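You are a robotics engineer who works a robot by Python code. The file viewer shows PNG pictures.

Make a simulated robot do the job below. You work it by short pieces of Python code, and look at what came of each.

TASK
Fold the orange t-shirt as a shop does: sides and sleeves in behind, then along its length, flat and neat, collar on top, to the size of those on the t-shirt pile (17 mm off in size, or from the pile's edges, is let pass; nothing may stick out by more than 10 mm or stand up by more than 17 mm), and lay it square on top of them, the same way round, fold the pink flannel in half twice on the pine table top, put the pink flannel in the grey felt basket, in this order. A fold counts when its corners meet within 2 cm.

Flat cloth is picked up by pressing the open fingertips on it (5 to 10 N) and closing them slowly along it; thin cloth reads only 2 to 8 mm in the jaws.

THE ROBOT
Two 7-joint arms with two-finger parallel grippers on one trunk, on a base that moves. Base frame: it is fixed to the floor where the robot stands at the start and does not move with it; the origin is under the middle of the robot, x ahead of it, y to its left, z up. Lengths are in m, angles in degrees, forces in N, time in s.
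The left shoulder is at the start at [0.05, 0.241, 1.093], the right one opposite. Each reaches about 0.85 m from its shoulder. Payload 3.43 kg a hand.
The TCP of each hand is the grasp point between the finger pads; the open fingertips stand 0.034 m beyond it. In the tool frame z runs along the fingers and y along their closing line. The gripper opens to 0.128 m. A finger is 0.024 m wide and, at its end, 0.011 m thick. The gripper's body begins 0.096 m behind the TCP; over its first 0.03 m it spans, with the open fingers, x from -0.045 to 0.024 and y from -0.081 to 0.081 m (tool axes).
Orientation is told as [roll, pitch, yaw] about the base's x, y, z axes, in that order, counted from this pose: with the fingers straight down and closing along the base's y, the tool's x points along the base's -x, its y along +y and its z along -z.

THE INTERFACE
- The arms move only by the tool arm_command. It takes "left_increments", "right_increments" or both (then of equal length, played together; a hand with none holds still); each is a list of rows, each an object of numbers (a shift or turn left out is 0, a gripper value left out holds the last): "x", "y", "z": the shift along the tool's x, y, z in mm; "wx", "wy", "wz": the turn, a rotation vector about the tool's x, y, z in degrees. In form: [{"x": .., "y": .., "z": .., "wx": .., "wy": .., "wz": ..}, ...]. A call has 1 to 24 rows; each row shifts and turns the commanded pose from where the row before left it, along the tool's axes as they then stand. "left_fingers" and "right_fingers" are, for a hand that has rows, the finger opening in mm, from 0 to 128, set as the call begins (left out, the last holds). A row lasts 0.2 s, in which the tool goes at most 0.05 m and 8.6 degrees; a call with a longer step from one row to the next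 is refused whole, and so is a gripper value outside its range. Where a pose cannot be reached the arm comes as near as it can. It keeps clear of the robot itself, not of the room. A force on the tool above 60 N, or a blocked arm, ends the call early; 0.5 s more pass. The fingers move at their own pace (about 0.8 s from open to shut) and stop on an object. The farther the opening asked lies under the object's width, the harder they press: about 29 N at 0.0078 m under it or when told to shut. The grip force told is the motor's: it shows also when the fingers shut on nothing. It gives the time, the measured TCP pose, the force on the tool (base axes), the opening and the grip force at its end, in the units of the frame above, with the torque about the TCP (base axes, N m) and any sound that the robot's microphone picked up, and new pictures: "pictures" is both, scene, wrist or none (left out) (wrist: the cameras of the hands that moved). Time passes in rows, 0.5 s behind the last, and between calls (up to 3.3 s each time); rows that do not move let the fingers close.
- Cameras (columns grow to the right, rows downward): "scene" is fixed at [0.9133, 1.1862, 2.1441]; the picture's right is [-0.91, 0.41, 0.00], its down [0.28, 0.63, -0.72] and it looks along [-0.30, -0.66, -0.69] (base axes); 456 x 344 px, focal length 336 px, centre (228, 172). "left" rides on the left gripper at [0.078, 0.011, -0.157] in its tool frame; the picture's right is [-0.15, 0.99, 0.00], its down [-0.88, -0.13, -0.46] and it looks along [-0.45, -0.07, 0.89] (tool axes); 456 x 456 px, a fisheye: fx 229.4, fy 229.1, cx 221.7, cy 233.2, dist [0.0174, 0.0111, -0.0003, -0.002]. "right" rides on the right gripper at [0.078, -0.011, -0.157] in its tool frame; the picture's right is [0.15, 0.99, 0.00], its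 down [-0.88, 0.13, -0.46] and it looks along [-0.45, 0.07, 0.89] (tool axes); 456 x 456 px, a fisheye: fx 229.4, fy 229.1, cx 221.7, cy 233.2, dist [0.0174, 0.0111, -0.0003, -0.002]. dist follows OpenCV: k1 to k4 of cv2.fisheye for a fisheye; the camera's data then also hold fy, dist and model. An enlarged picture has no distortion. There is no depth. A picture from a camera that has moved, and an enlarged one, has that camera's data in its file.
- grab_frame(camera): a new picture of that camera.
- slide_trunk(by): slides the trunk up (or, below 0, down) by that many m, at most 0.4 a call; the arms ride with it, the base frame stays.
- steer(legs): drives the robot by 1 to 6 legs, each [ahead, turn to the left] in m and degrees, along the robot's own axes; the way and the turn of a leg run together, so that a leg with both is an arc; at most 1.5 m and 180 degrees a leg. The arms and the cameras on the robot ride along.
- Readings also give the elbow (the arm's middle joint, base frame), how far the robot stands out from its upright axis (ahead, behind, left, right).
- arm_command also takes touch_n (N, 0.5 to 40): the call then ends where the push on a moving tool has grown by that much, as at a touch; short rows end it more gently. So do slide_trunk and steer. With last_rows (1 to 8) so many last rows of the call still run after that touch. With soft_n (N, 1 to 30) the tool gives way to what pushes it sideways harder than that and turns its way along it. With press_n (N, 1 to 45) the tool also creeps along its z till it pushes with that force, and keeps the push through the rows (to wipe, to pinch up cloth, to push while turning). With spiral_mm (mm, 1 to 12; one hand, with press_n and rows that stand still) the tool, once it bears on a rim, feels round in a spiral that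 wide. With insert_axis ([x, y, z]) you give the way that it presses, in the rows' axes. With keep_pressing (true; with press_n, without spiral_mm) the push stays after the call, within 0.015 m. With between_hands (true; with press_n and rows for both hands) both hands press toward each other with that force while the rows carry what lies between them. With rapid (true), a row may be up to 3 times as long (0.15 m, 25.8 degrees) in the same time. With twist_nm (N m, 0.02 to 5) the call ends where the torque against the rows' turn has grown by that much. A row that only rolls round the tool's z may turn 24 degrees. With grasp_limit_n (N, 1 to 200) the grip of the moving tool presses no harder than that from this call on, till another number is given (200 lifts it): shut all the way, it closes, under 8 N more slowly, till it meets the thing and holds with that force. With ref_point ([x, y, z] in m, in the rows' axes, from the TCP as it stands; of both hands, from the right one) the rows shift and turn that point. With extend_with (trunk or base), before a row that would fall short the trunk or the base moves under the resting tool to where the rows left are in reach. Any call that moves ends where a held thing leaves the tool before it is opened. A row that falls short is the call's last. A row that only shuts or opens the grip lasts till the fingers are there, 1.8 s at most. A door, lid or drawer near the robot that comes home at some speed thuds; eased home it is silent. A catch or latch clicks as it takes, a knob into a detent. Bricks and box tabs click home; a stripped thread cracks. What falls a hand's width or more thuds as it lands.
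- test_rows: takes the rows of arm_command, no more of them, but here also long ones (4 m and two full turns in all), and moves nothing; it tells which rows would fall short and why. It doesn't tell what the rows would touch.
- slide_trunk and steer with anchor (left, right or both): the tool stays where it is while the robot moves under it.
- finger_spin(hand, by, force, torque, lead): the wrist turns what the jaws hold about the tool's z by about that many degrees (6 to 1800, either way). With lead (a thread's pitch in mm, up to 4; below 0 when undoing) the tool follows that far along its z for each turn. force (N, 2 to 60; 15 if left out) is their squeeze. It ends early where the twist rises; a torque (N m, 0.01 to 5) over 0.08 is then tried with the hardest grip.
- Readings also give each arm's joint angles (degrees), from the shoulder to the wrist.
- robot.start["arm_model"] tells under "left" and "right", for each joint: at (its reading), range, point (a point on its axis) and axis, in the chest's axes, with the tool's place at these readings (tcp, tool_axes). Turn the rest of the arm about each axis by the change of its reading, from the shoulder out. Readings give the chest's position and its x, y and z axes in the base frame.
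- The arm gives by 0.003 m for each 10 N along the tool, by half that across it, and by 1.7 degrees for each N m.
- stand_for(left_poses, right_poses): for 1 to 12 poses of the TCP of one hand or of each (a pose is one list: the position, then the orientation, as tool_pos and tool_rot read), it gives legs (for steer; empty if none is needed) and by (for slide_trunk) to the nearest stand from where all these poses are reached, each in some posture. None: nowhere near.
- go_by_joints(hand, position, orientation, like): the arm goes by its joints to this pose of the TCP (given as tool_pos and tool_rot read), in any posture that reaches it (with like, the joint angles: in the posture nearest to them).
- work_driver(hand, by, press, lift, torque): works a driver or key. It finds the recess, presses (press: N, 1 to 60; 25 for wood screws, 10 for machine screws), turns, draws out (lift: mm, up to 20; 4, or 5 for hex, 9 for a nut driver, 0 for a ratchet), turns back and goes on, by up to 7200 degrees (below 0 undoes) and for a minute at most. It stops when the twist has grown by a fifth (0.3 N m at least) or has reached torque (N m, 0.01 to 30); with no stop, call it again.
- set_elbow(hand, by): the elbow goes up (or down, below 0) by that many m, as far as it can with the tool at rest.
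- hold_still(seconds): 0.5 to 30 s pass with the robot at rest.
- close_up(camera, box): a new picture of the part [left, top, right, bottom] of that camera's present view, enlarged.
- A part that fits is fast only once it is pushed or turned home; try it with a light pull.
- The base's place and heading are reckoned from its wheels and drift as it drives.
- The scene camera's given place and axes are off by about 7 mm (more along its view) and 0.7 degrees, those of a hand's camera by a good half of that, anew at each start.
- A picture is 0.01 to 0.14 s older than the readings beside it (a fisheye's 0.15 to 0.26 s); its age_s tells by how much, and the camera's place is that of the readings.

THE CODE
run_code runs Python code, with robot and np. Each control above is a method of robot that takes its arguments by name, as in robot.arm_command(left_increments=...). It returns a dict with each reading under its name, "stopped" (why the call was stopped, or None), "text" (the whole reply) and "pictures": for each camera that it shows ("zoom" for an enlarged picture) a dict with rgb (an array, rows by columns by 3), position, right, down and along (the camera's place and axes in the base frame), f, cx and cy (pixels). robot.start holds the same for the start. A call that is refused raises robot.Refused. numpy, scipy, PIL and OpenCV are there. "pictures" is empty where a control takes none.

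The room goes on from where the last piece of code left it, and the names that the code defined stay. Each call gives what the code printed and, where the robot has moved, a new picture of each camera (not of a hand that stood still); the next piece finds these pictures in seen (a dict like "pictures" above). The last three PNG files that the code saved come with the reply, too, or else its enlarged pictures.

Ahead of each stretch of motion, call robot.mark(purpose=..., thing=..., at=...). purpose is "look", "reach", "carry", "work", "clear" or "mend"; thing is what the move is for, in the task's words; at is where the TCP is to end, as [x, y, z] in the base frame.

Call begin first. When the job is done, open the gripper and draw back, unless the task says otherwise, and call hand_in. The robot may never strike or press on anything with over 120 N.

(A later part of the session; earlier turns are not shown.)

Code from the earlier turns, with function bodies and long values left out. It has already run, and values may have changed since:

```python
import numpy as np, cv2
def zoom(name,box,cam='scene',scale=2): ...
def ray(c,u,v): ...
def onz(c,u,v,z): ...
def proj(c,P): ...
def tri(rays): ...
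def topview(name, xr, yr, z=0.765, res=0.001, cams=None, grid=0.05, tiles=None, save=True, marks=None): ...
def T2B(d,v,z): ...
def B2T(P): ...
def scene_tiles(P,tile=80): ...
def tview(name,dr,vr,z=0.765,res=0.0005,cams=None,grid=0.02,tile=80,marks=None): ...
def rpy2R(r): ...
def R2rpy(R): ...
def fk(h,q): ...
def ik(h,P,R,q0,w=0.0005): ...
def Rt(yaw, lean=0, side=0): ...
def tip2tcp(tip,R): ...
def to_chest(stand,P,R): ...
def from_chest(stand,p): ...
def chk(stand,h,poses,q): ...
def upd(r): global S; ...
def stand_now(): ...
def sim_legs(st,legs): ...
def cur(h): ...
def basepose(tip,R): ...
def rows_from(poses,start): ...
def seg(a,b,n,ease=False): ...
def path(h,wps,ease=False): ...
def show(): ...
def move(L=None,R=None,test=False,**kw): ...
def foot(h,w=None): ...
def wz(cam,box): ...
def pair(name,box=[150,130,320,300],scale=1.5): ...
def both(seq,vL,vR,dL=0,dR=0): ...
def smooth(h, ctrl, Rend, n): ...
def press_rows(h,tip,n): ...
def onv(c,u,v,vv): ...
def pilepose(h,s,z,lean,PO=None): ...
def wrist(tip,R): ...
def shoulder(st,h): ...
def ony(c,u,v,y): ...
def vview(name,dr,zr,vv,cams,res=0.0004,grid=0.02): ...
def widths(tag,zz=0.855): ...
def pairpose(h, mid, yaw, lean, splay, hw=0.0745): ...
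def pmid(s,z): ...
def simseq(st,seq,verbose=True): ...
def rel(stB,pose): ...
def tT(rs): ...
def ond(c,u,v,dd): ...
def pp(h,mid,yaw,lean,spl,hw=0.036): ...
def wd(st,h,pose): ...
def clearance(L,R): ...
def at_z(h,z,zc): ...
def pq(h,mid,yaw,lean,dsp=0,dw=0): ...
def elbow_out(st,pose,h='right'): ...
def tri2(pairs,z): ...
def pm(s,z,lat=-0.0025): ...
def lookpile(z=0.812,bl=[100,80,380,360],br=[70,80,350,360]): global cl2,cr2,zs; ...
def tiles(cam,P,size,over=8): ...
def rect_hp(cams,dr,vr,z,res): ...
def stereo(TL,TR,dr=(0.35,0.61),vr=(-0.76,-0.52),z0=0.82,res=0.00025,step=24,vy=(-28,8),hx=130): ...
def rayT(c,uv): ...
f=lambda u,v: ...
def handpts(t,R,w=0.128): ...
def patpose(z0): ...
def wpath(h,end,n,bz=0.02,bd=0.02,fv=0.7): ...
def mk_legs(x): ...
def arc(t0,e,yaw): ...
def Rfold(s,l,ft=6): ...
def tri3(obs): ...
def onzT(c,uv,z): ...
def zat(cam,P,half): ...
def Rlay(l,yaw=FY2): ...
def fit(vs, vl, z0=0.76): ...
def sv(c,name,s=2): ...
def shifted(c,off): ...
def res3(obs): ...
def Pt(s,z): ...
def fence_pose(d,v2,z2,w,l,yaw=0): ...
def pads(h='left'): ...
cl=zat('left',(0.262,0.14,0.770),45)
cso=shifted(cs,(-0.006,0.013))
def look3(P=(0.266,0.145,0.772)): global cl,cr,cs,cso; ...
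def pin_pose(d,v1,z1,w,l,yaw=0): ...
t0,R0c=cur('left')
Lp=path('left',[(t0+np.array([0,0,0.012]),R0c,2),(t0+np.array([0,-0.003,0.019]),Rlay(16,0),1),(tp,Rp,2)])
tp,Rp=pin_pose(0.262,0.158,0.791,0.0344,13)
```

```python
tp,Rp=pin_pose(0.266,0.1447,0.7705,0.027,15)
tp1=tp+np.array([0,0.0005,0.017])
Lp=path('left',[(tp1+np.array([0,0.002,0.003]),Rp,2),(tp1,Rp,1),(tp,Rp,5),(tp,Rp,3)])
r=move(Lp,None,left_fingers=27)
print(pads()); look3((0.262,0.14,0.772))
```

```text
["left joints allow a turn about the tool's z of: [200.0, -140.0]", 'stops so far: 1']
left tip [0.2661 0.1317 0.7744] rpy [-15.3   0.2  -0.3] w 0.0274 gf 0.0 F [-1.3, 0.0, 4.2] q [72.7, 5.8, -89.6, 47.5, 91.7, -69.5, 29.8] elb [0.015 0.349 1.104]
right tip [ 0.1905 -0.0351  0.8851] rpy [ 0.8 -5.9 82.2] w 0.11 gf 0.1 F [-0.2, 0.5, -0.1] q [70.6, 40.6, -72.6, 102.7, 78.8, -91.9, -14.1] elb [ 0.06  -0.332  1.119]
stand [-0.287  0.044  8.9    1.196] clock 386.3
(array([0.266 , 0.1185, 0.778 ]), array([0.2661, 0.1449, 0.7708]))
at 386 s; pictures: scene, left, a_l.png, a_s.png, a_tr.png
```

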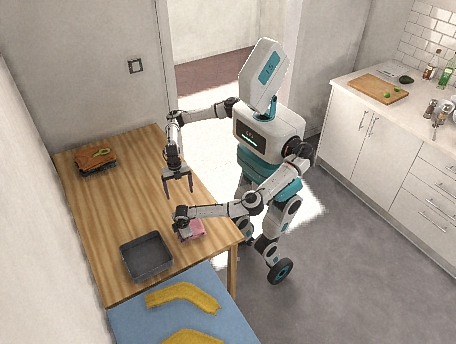

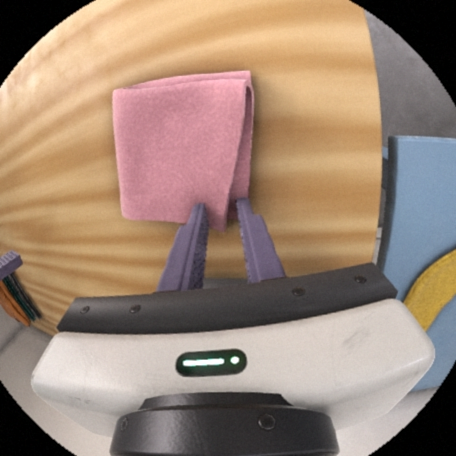

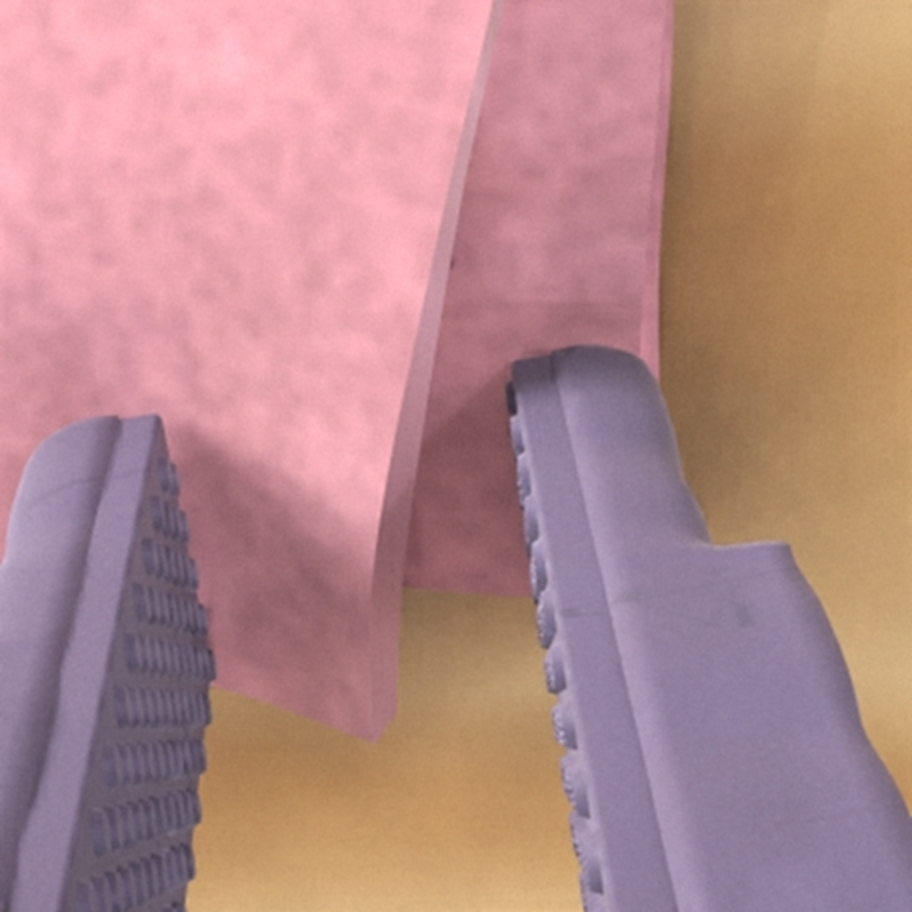

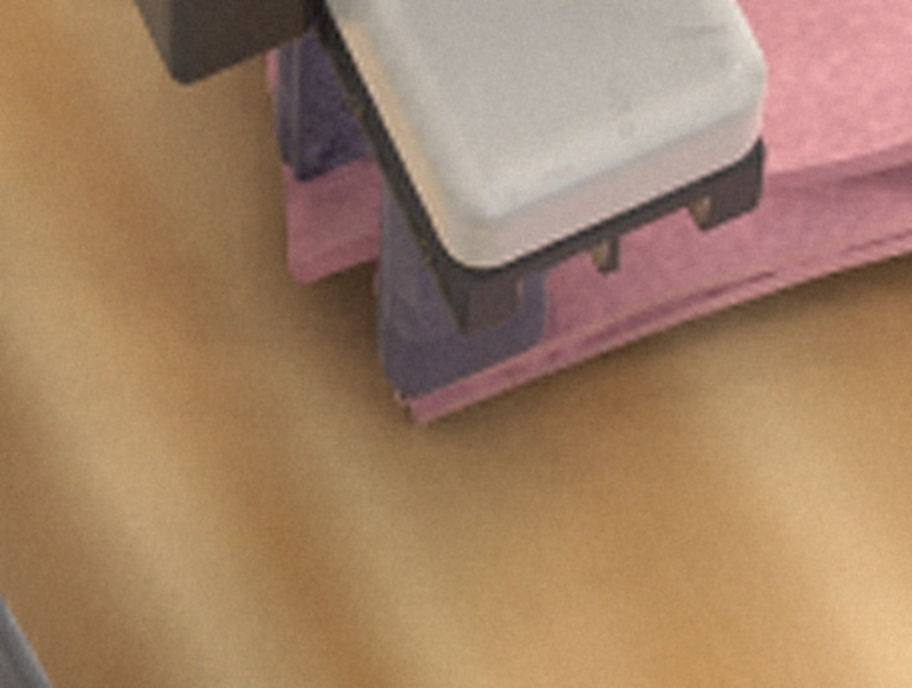

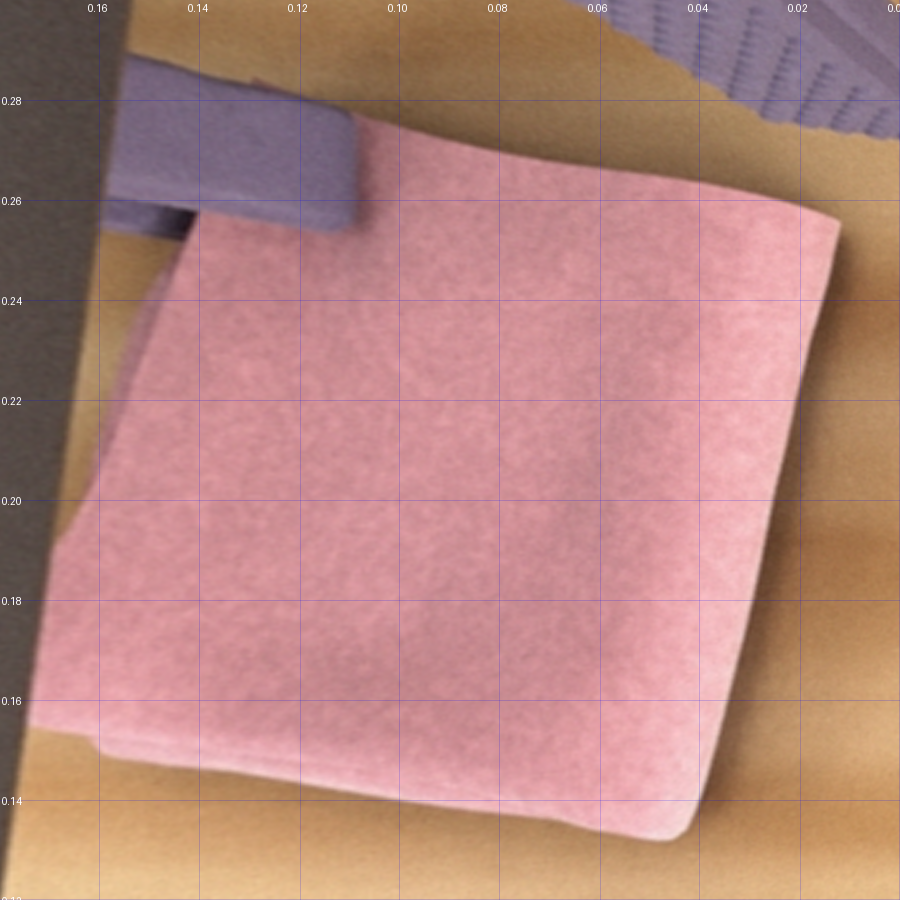

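```python
tp,Rp=pin_pose(0.266,0.1449,0.7695,0.0274,19)
r=move(path('left',[(tp,Rp,2)]),None); print(pads())
tp,Rp=pin_pose(0.266,0.1452,0.7697,0.019,21)
r=move(path('left',[(tp,Rp,1),(tp,Rp,2)]),None,left_fingers=19)
print(pads()); look3((0.262,0.14,0.772))
```

```text
["left joints allow a turn about the tool's z of: [200.0, -140.0]", 'stops so far: 1']
left tip [0.2661 0.1318 0.7743] rpy [-19.1  -0.1   0.1] w 0.0272 gf 0.0 F [-1.0, 0.6, 5.9] q [71.3, 8.2, -87.6, 48.8, 93.3, -68.0, 27.8] elb [0.009 0.362 1.098]
right tip [ 0.1905 -0.0351  0.8852] rpy [ 0.8 -5.9 82.2] w 0.11 gf 0.1 F [-0.2, 0.4, -0.2] q [70.6, 40.6, -72.6, 102.7, 78.8, -91.9, -14.1] elb [ 0.06  -0.332  1.119]
stand [-0.287  0.044  8.9    1.196] clock 387.2
(array([0.2661, 0.119 , 0.7787]), array([0.2661, 0.1447, 0.7698]))
["left joints allow a turn about the tool's z of: [190.0, -150.0]", 'stops so far: 1']
left tip [0.2663 0.1372 0.7733] rpy [-20.8  -0.2   0.2] w 0.0184 gf 0.7 F [-1.0, -0.1, 3.5] q [70.6, 9.6, -86.5, 49.3, 94.1, -67.4, 26.0] elb [0.006 0.369 1.094]
right tip [ 0.1905 -0.0351  0.8852] rpy [ 0.8 -5.9 82.2] w 0.11 gf 0.1 F [-0.7, 0.1, -0.1] q [70.6, 40.6, -72.6, 102.7, 78.8, -91.9, -14.1] elb [ 0.06  -0.332  1.119]
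stand [-0.287  0.044  8.9    1.196] clock 388.0
(array([0.2663, 0.1286, 0.7766]), array([0.2663, 0.1458, 0.77  ]))
at 388 s; pictures: scene, left, a_l.png, a_s.png, a_tr.png
```

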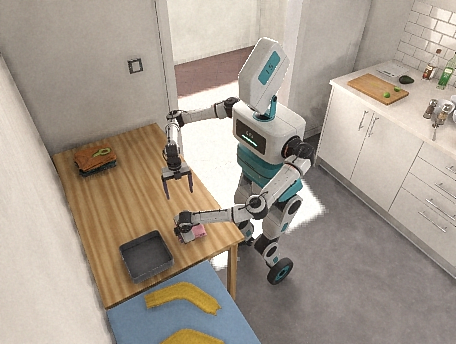

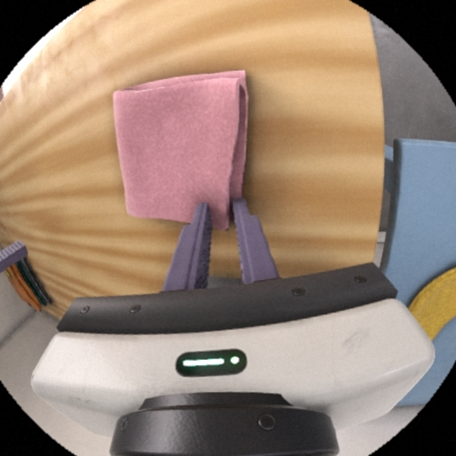

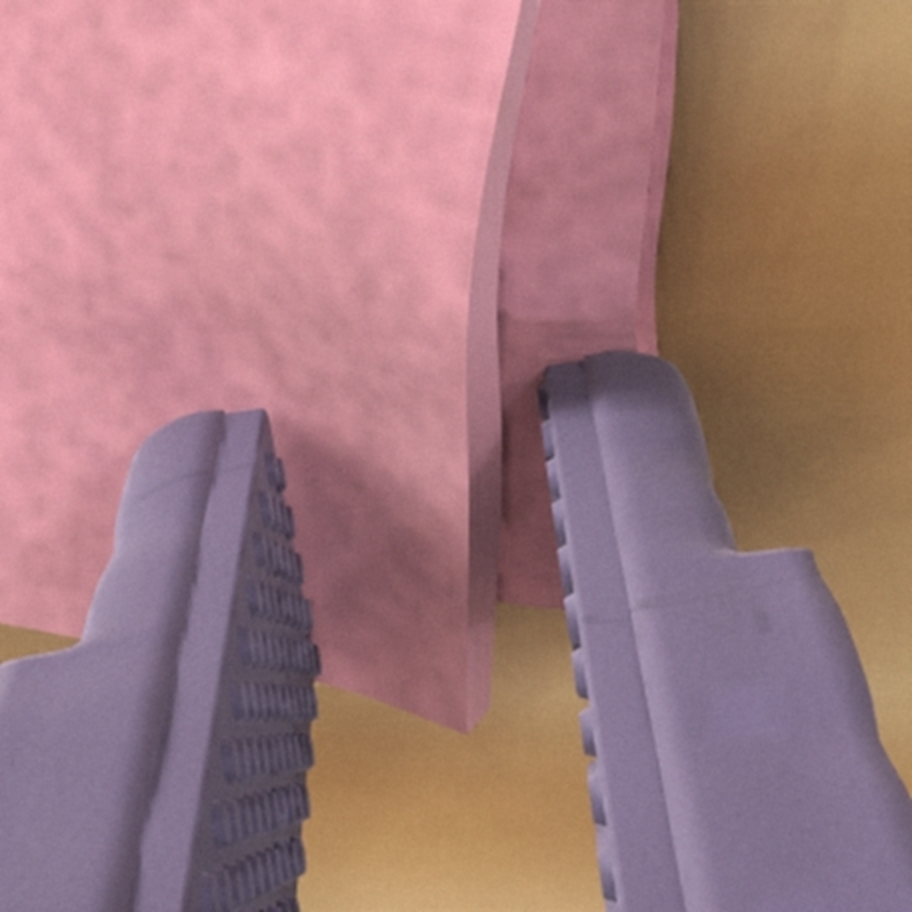

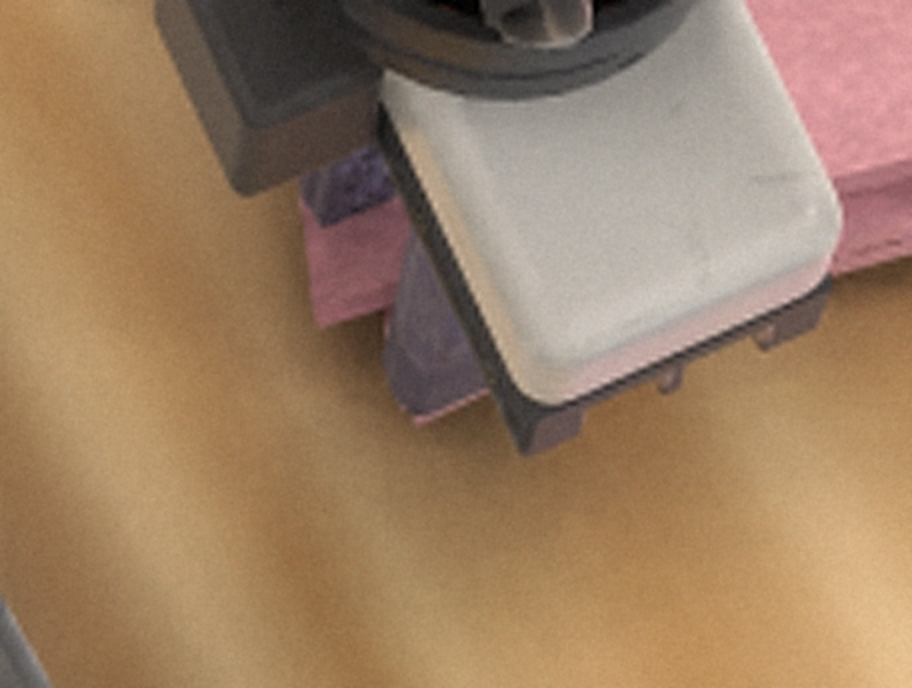

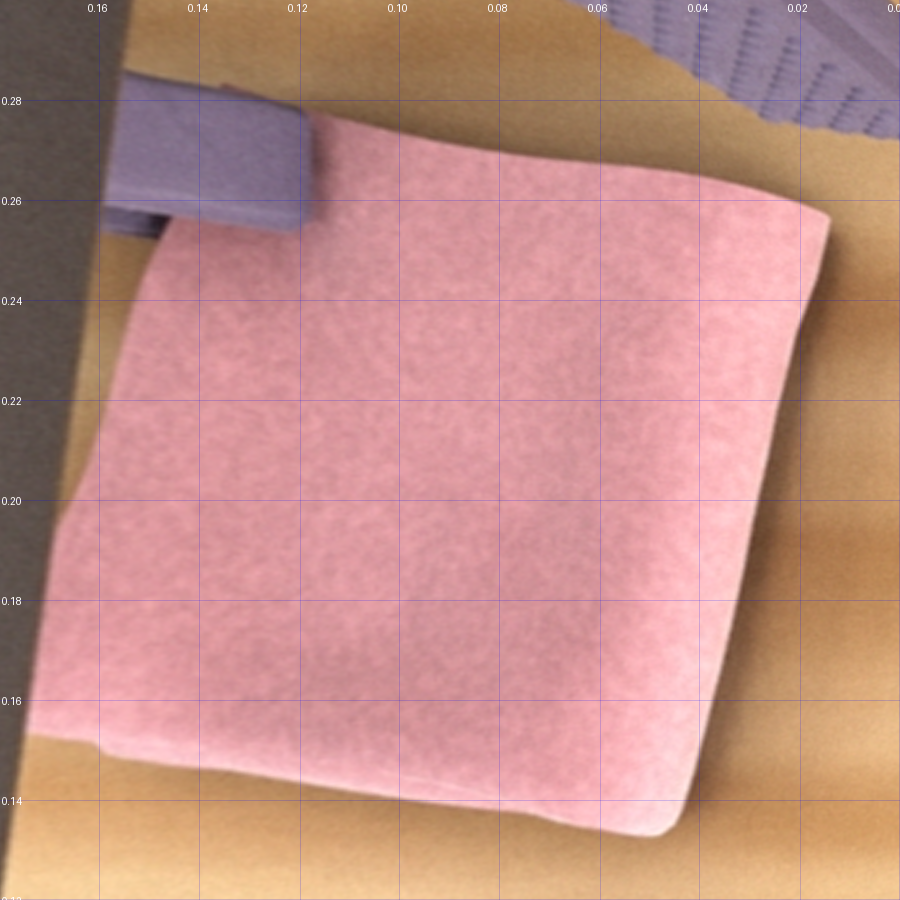

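```python
tp,Rp=pin_pose(0.2662,0.1462,0.7701,0.0184,27)
r=move(path('left',[(tp,Rp,2)]),None); print(pads())
tp,Rp=pin_pose(0.2662,0.1468,0.7705,0.012,31)
r=move(path('left',[(tp,Rp,1),(tp,Rp,2)]),None,left_fingers=12.3)
print(pads()); look3((0.262,0.14,0.772))
```

```text
["left joints allow a turn about the tool's z of: [190.0, -150.0]", 'stops so far: 1']
left tip [0.2655 0.1375 0.7741] rpy [-26.7   0.1  -0.4] w 0.0182 gf 0.1 F [0.4, -0.9, 5.6] q [68.3, 11.5, -82.8, 47.9, 97.9, -67.0, 19.8] elb [0.    0.379 1.085]
right tip [ 0.1905 -0.035   0.8852] rpy [ 0.8 -5.9 82.2] w 0.11 gf 0.1 F [-0.8, 0.1, 0.0] q [70.6, 40.6, -72.6, 102.7, 78.8, -91.9, -14.1] elb [ 0.06  -0.332  1.119]
stand [-0.287  0.044  8.9    1.196] clock 388.7
(array([0.2655, 0.1293, 0.7782]), array([0.2656, 0.1456, 0.77  ]))
["left joints allow a turn about the tool's z of: [180.0, -160.0]", 'stops so far: 1']
left tip [0.2659 0.1419 0.7732] rpy [-31.3  -0.1   0.3] w 0.0122 gf 0.4 F [-0.8, 0.6, 2.5] q [66.1, 13.5, -79.8, 47.4, 100.7, -66.3, 15.4] elb [-0.008  0.388  1.075]
right tip [ 0.1905 -0.0352  0.8851] rpy [ 0.8 -5.9 82.2] w 0.11 gf 0.1 F [-0.2, -0.2, -0.1] q [70.6, 40.6, -72.6, 102.7, 78.8, -91.9, -14.1] elb [ 0.06  -0.332  1.119]
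stand [-0.287  0.044  8.9    1.196] clock 389.5
(array([0.266 , 0.1367, 0.7764]), array([0.2659, 0.1471, 0.7701]))
at 389 s; pictures: scene, left, a_l.png, a_s.png, a_tr.png
```

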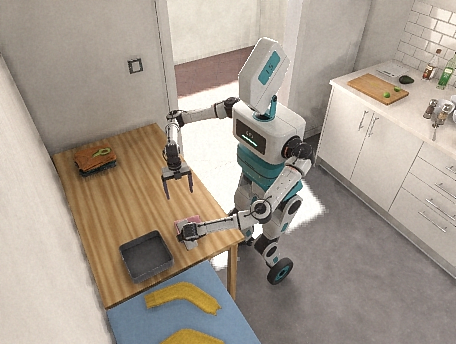

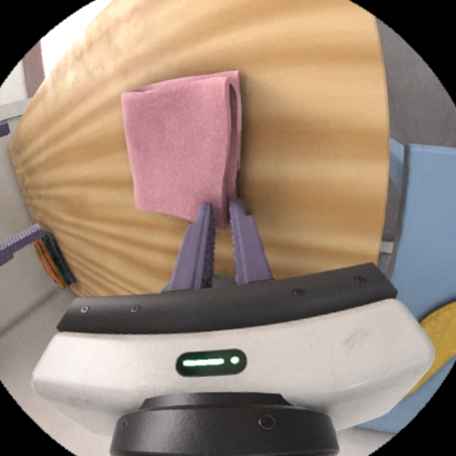

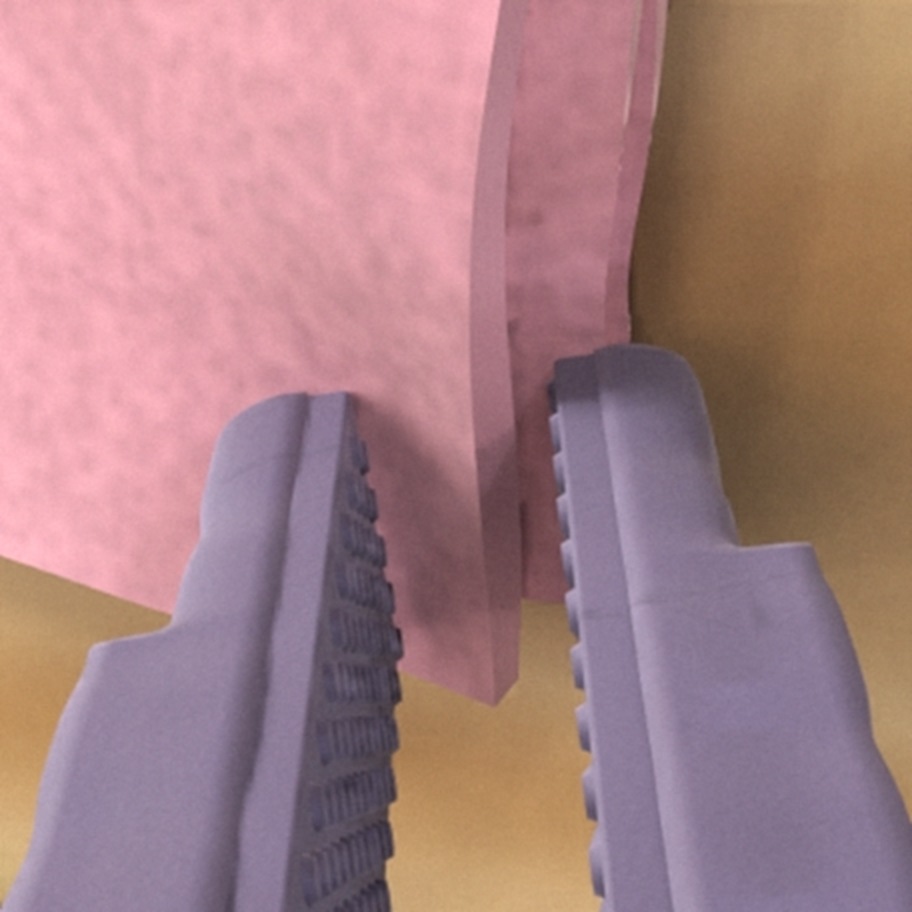

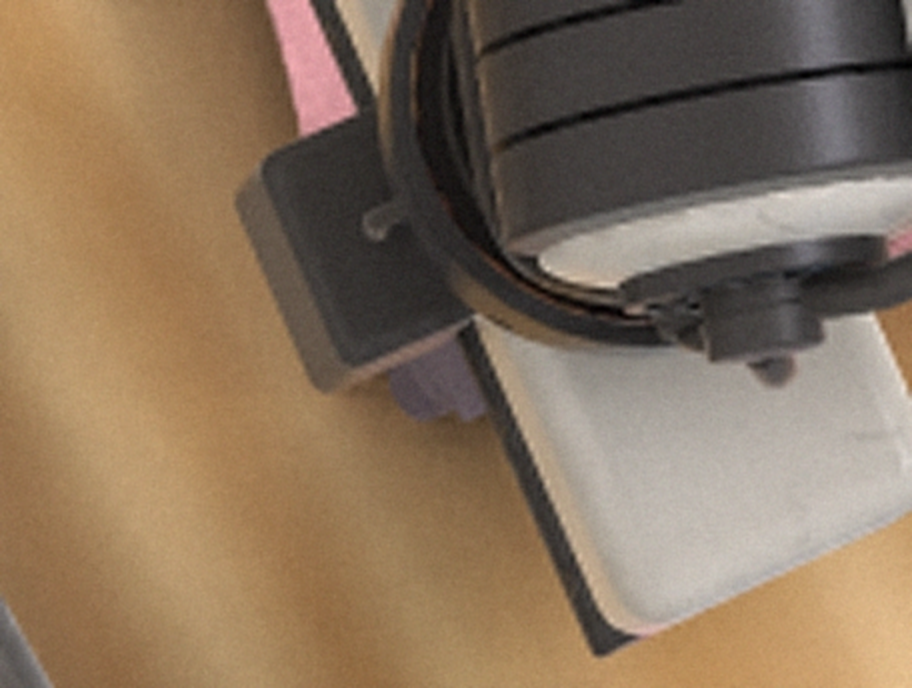

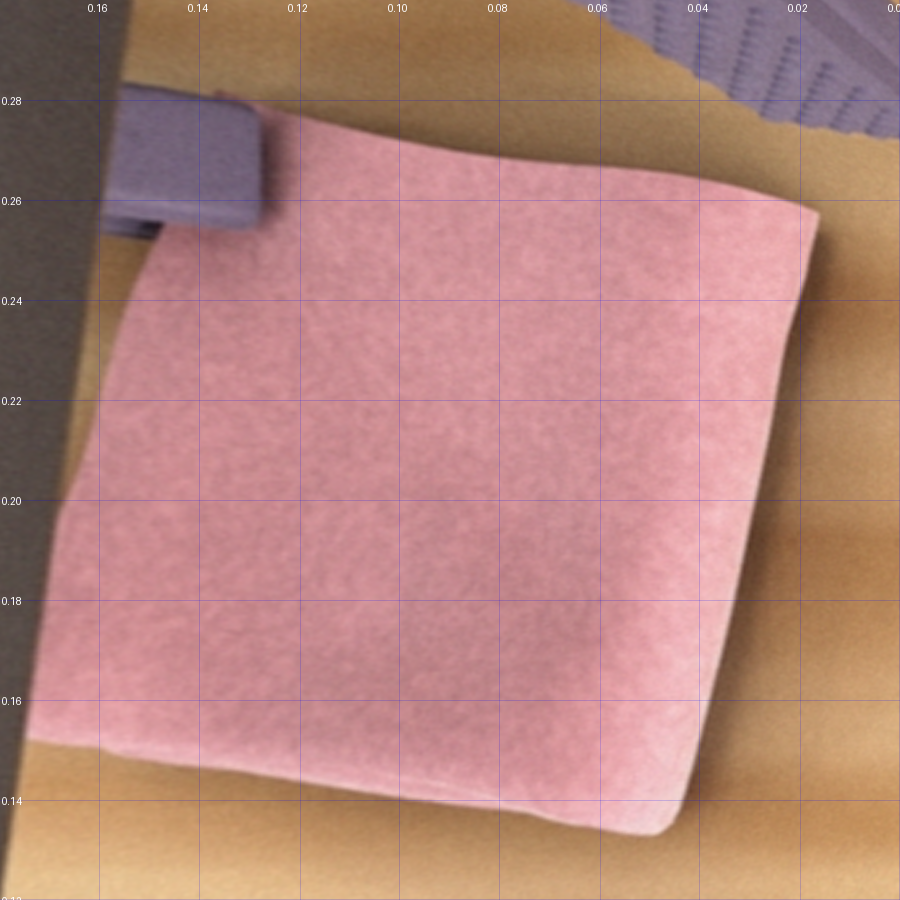

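```python
t0,R0c=cur('left')
Lp=path('left',[(t0+np.array([0,0.002,0.003]),R0c,1),(t0+np.array([0,0.008,0.008]),R0c,1),(t0+np.array([-0.002,0.022,0.018]),R0c,2),(t0+np.array([-0.02,0.065,0.04]),Rlay(38,-5),4)])
robot.mark(purpose='clear',thing='pink flannel',at=basepose(*Lp[-1])[0])
r=move(Lp,None)
Pc=(0.275,0.145,0.772)
cr3=zat('right',Pc,24); sv(cr3,'a_r')
cl3=zat('left',Pc,24); sv(cl3,'a_l')
cs3=zat('scene',Pc,12); sv(cs3,'a_s')
```

```text
["left joints allow a turn about the tool's z of: [170.0, -170.0]", 'stops so far: 1']
left tip [0.2465 0.207  0.8126] rpy [-37.9  -0.   -5.2] w 0.0121 gf 0.0 F [-2.5, -0.6, 0.9] q [66.7, 23.3, -75.6, 49.7, 109.2, -75.0, 2.6] elb [-0.026  0.438  1.085]
right tip [ 0.1905 -0.0352  0.885 ] rpy [ 0.8 -5.9 82.2] w 0.11 gf 0.0 F [0.4, -0.4, 1.4] q [70.5, 40.6, -72.6, 102.7, 78.8, -91.9, -14.1] elb [ 0.06  -0.332  1.119]
stand [-0.287  0.044  8.9    1.196] clock 391.5
at 391 s; pictures: scene, left, a_r.png, a_l.png, a_s.png
```

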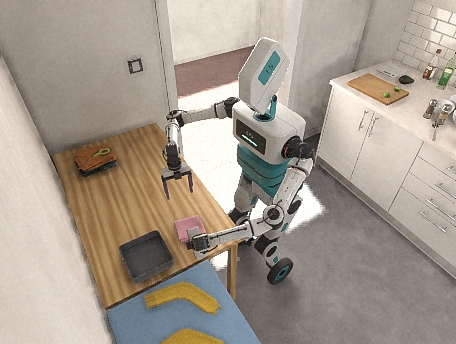

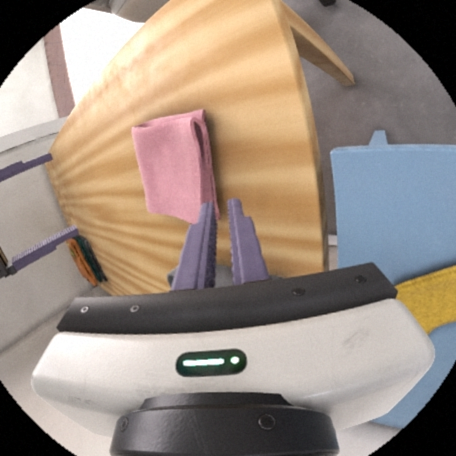

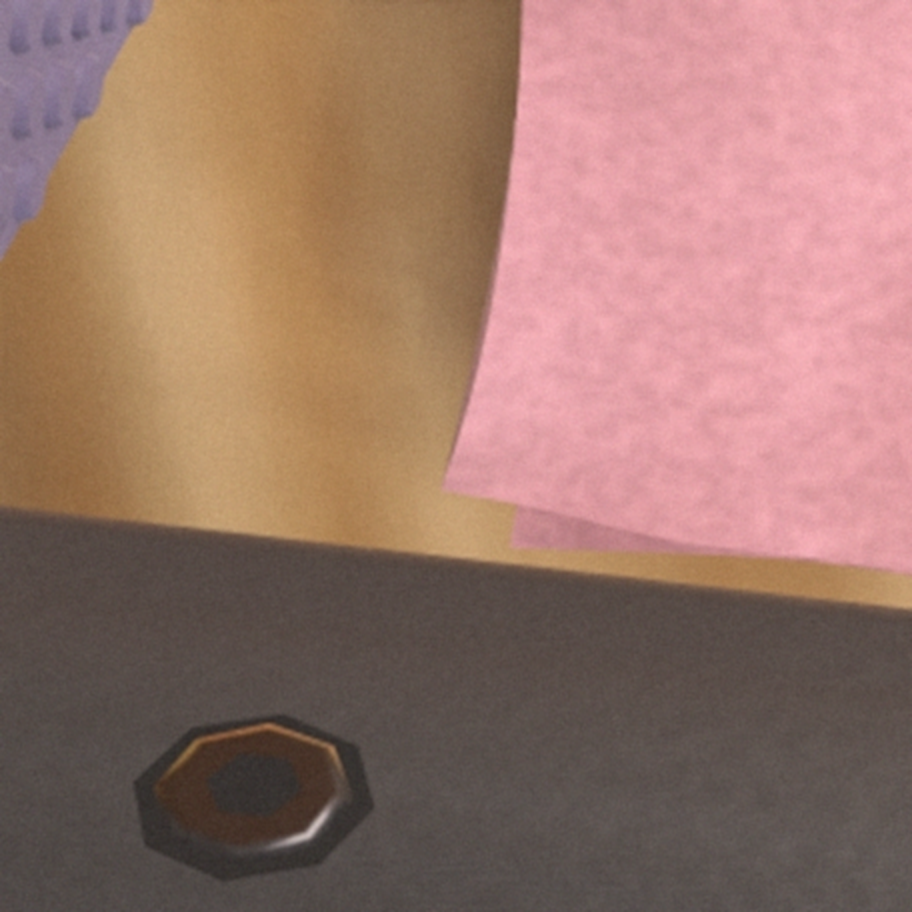

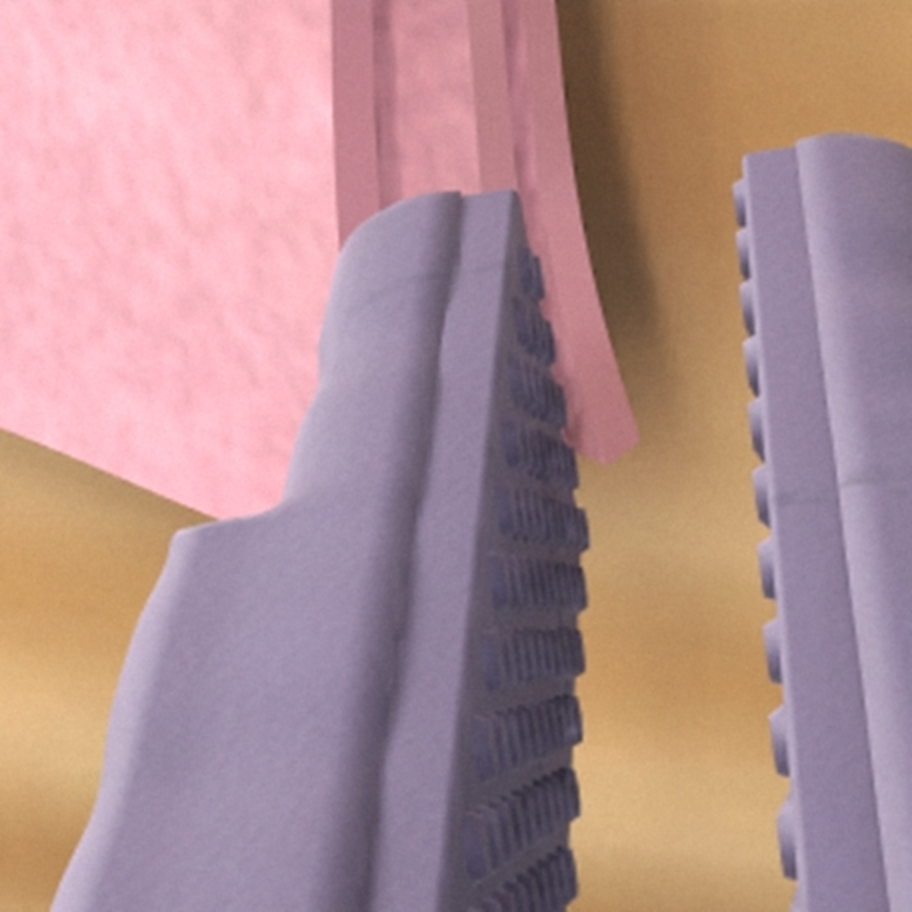

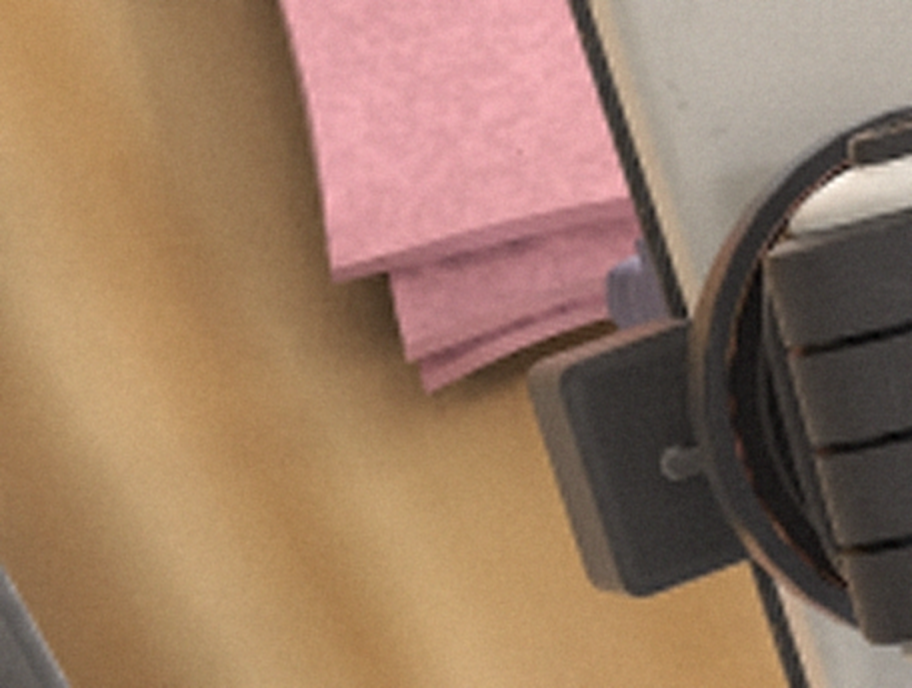

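```python
cs3o=shifted(cs3,(-0.0055,0.0132))
A,_=res3([(cr3,(445,489)),(cs3o,(333,272))]); B,_=res3([(cr3,(511,547)),(cs3o,(407,352))]); C,_=res3([(cl3,(606,464)),(cs3o,(425,384))])
print(A,B,C,onzT(cl3,(606,464),0.768),onzT(cl3,(606,464),0.771))
for n,a,b in [('AB',A,B),('AC',A,C),('BC',B,C)]: print(n,np.round((a-b)*1000,1),round(np.linalg.norm(a-b)*1000,1))
cl=zat('left',(0.2,0.12,0.772),70); sv(cl,'a_l')
cr=zat('right',(0.205,0.09,0.775),70); _=tview('a_tr',(0.12,0.30),(0.0,0.18),z=0.779,res=0.0002,cams=[cr])
```

```text
[0.2818 0.1408 0.7828] [0.277  0.1557 0.7769] [0.2751 0.1566 0.7685] [0.27532426 0.15594333 0.768     ] [0.273817   0.15882733 0.771     ]
AB [  4.8 -14.9   5.9] 16.7
AC [  6.7 -15.8  14.3] 22.3
BC [ 1.9 -0.9  8.4] 8.7
at 391 s; pictures: a_l.png, a_tr.png
```

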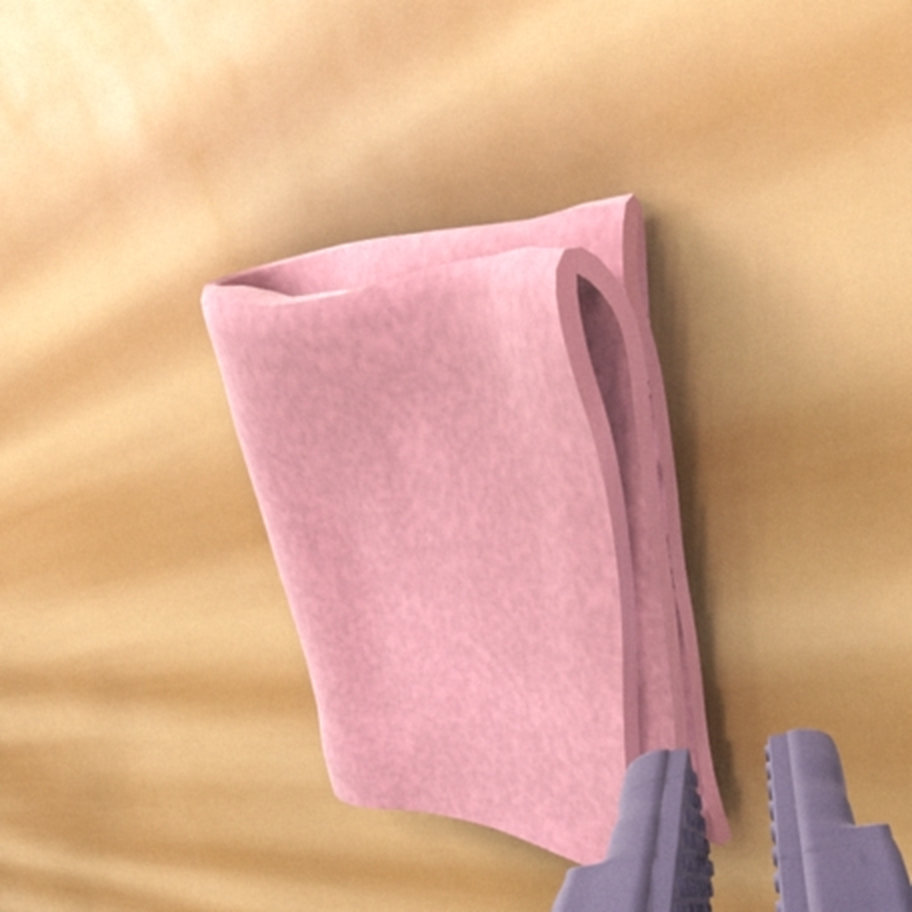

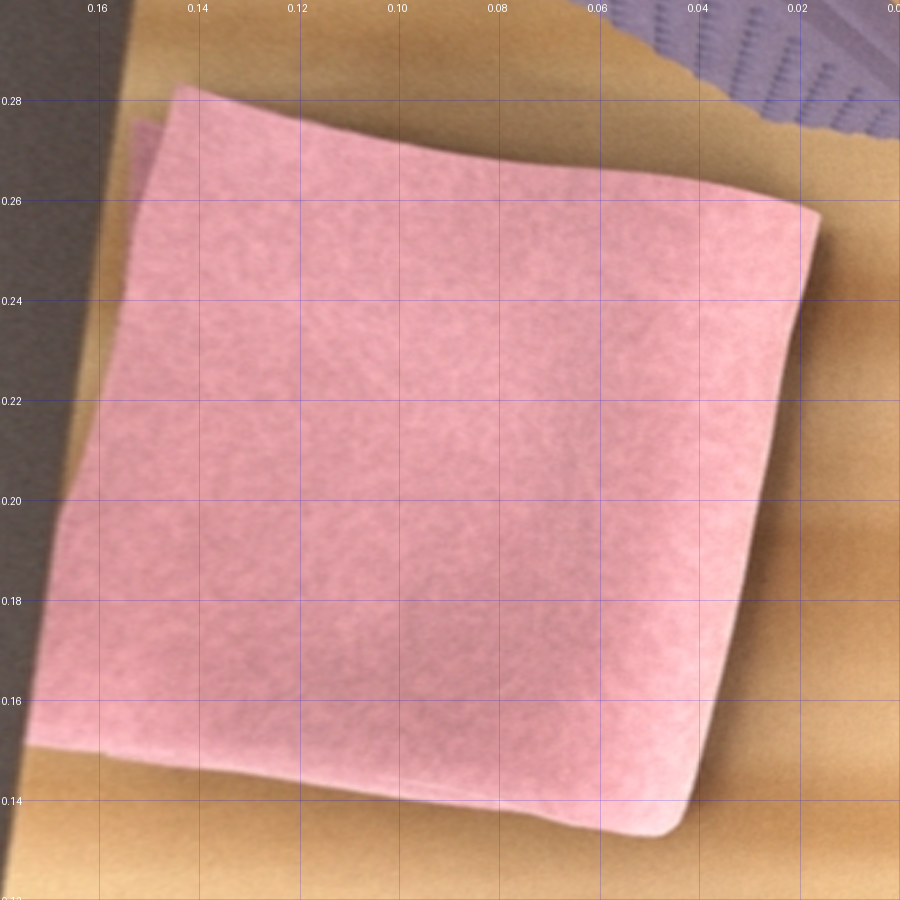

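```python
print('A edge R',[np.round(onzT(cr3,uv,0.7825),4) for uv in [(445,489),(516,504),(620,527),(740,552),(910,572)]])
print('B edge R',[np.round(onzT(cr3,uv,0.7765),4) for uv in [(511,547),(620,549),(740,553)]])
print('A edge L',[np.round(onzT(cl3,uv,0.7825),4) for uv in [(338,240),(332,120),(332,0)]])
print('B edge L',[np.round(onzT(cl3,uv,0.7765),4) for uv in [(478,190),(472,100),(468,0)]])
print('C edge L',[np.round(onzT(cl3,uv,0.770),4) for uv in [(606,464),(565,300),(540,170),(525,0)]])
```

```text
A edge R [array([0.2821, 0.141 , 0.7825]), array([0.2743, 0.1433, 0.7825]), array([0.2627, 0.1468, 0.7825]), array([0.2491, 0.1506, 0.7825]), array([0.2296, 0.1536, 0.7825])]
B edge R [array([0.2772, 0.1561, 0.7765]), array([0.2643, 0.1563, 0.7765]), array([0.2502, 0.1568, 0.7765])]
A edge L [array([0.2505, 0.1475, 0.7825]), array([0.2408, 0.1503, 0.7825]), array([0.2314, 0.1537, 0.7825])]
B edge L [array([0.2485, 0.1577, 0.7765]), array([0.2413, 0.1594, 0.7765]), array([0.2336, 0.1615, 0.7765])]
C edge L [array([0.2743, 0.1579, 0.77  ]), array([0.2601, 0.1577, 0.77  ]), array([0.2493, 0.1584, 0.77  ]), array([0.2357, 0.161 , 0.77  ])]
at 391 s; pictures: none, as the robot has not moved
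```

```python
tp,Rp=pin_pose(0.269,0.1505,0.7688,0.027,17.5)
Lp=smooth('left',[(0.262,0.165,0.808),(0.269,0.1385,0.803),tp+np.array([0,0.0005,0.016])],Rp,7)
Lp+=seg(Lp[-1],(tp,Rp),5)+[(tp,Rp)]*2
robot.mark(purpose='mend',thing='pink flannel',at=basepose(tp,Rp)[0])
r=move(Lp,None,left_fingers=27)
print(pads()); look3((0.265,0.145,0.772))
```

```text
["left joints allow a turn about the tool's z of: [200.0, -140.0]", 'stops so far: 1']
left tip [0.2689 0.1374 0.7737] rpy [-17.7   0.1   0.2] w 0.0272 gf 0.1 F [0.2, -1.1, 3.7] q [71.2, 7.3, -86.6, 47.2, 91.5, -69.3, 27.6] elb [0.011 0.358 1.098]
right tip [ 0.1906 -0.0351  0.8851] rpy [ 0.8 -5.9 82.2] w 0.11 gf 0.1 F [0.3, 0.0, 1.5] q [70.5, 40.6, -72.6, 102.7, 78.8, -91.9, -14.1] elb [ 0.06  -0.332  1.119]
stand [-0.287  0.044  8.9    1.196] clock 394.4
(array([0.2689, 0.1244, 0.7778]), array([0.2688, 0.1503, 0.7696]))
at 394 s; pictures: scene, left, a_l.png, a_s.png, a_tr.png
```

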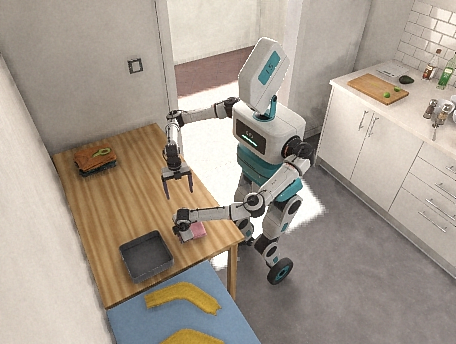

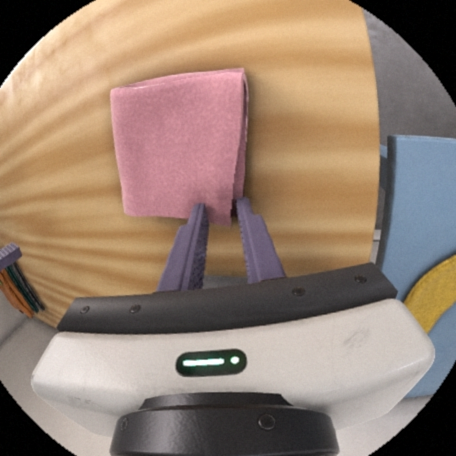

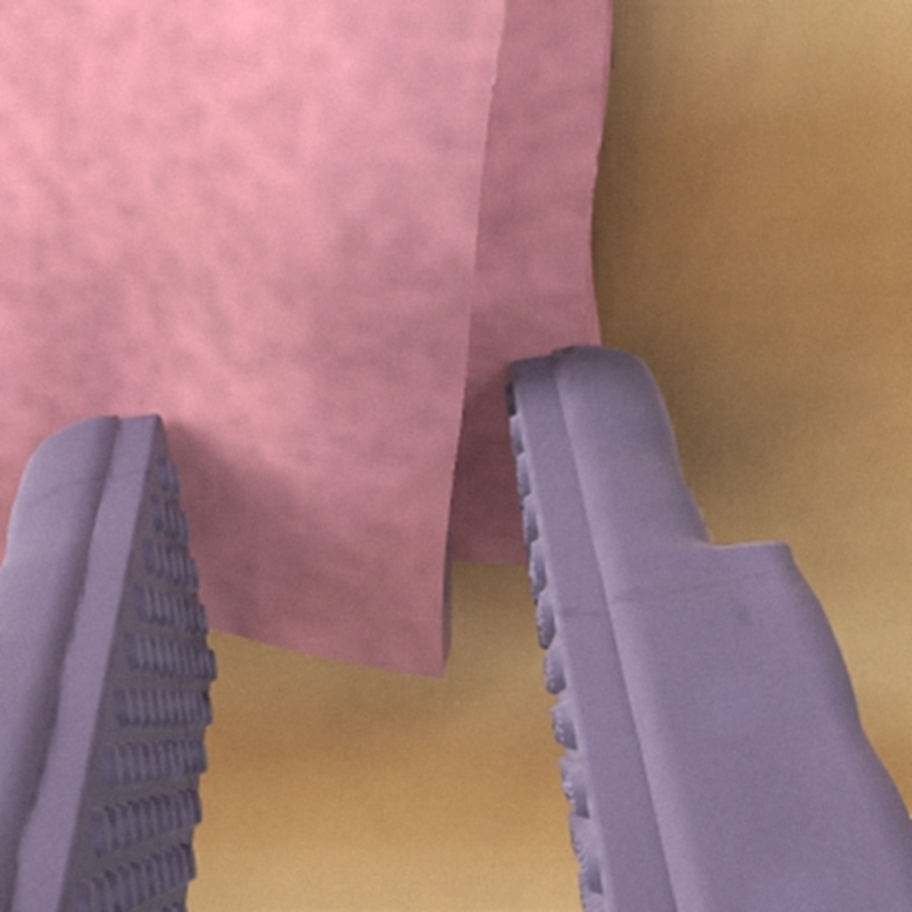

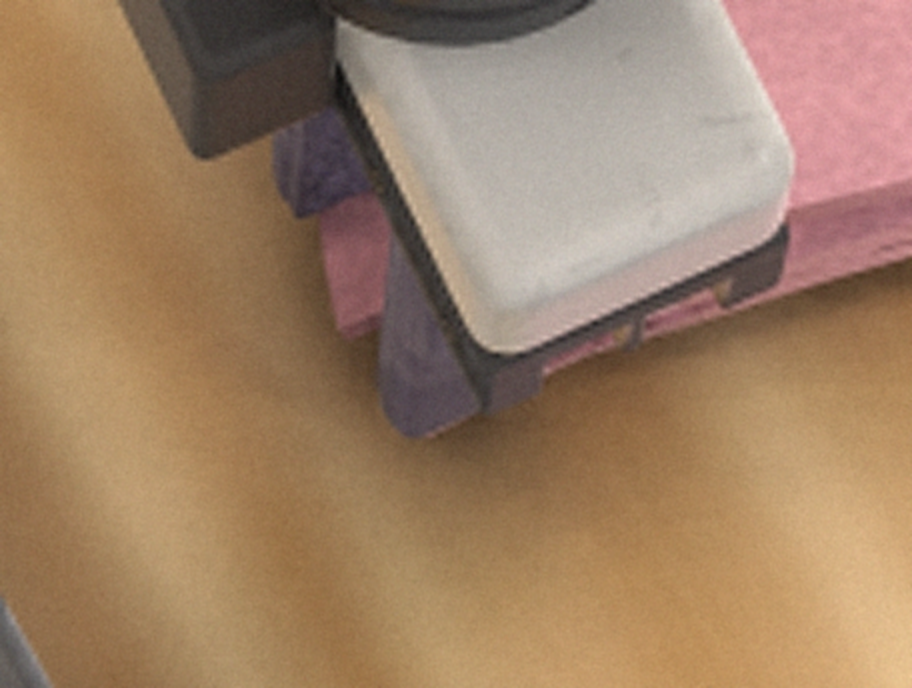

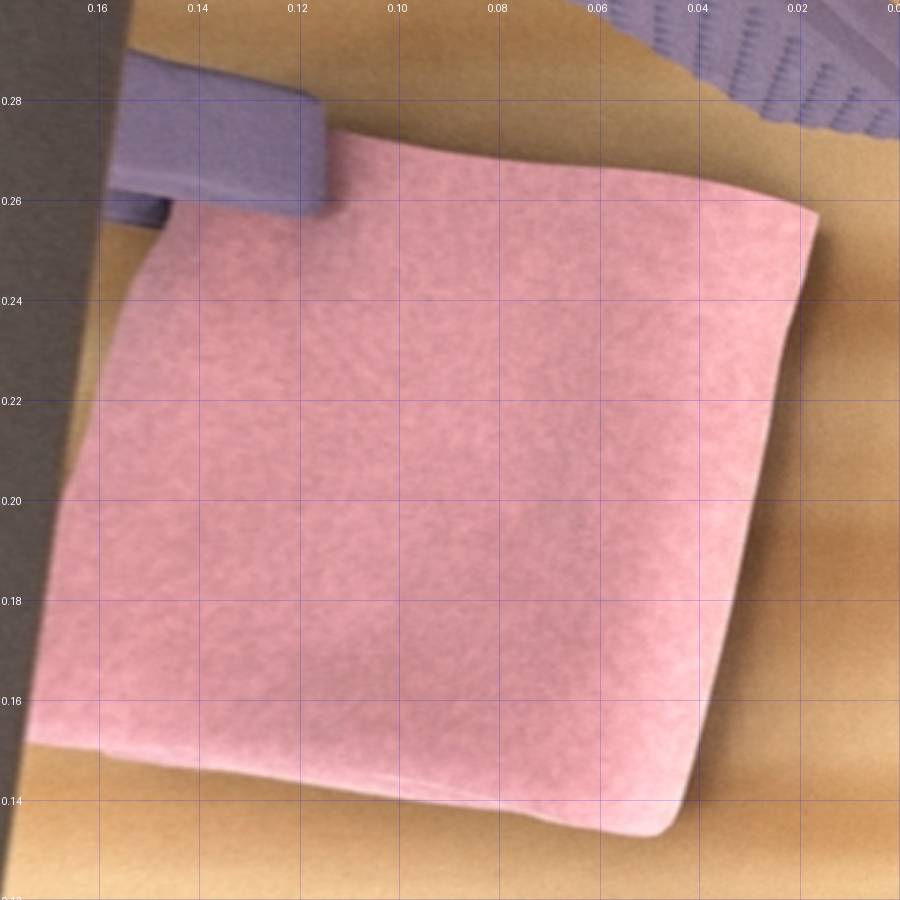

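```python
tp,Rp=pin_pose(0.269,0.1508,0.7682,0.0182,21)
r=move(path('left',[(tp,Rp,1),(tp,Rp,3)]),None,left_fingers=18.5)
print(pads()); look3((0.265,0.145,0.772))
```

```text
["left joints allow a turn about the tool's z of: [190.0, -150.0]", 'stops so far: 1']
left tip [0.2695 0.1428 0.7719] rpy [-20.9   0.1   0.1] w 0.0184 gf 0.7 F [-1.9, 0.9, 2.7] q [70.7, 9.2, -86.6, 46.9, 95.4, -67.8, 23.9] elb [0.007 0.367 1.095]
right tip [ 0.1905 -0.0351  0.8852] rpy [ 0.8 -5.9 82.2] w 0.11 gf 0.1 F [0.1, -0.6, 0.6] q [70.6, 40.6, -72.6, 102.7, 78.8, -91.9, -14.1] elb [ 0.06  -0.332  1.119]
stand [-0.287  0.044  8.9    1.196] clock 395.5
(array([0.2696, 0.1342, 0.7752]), array([0.2695, 0.1514, 0.7687]))
at 395 s; pictures: scene, left, a_l.png, a_s.png, a_tr.png
```

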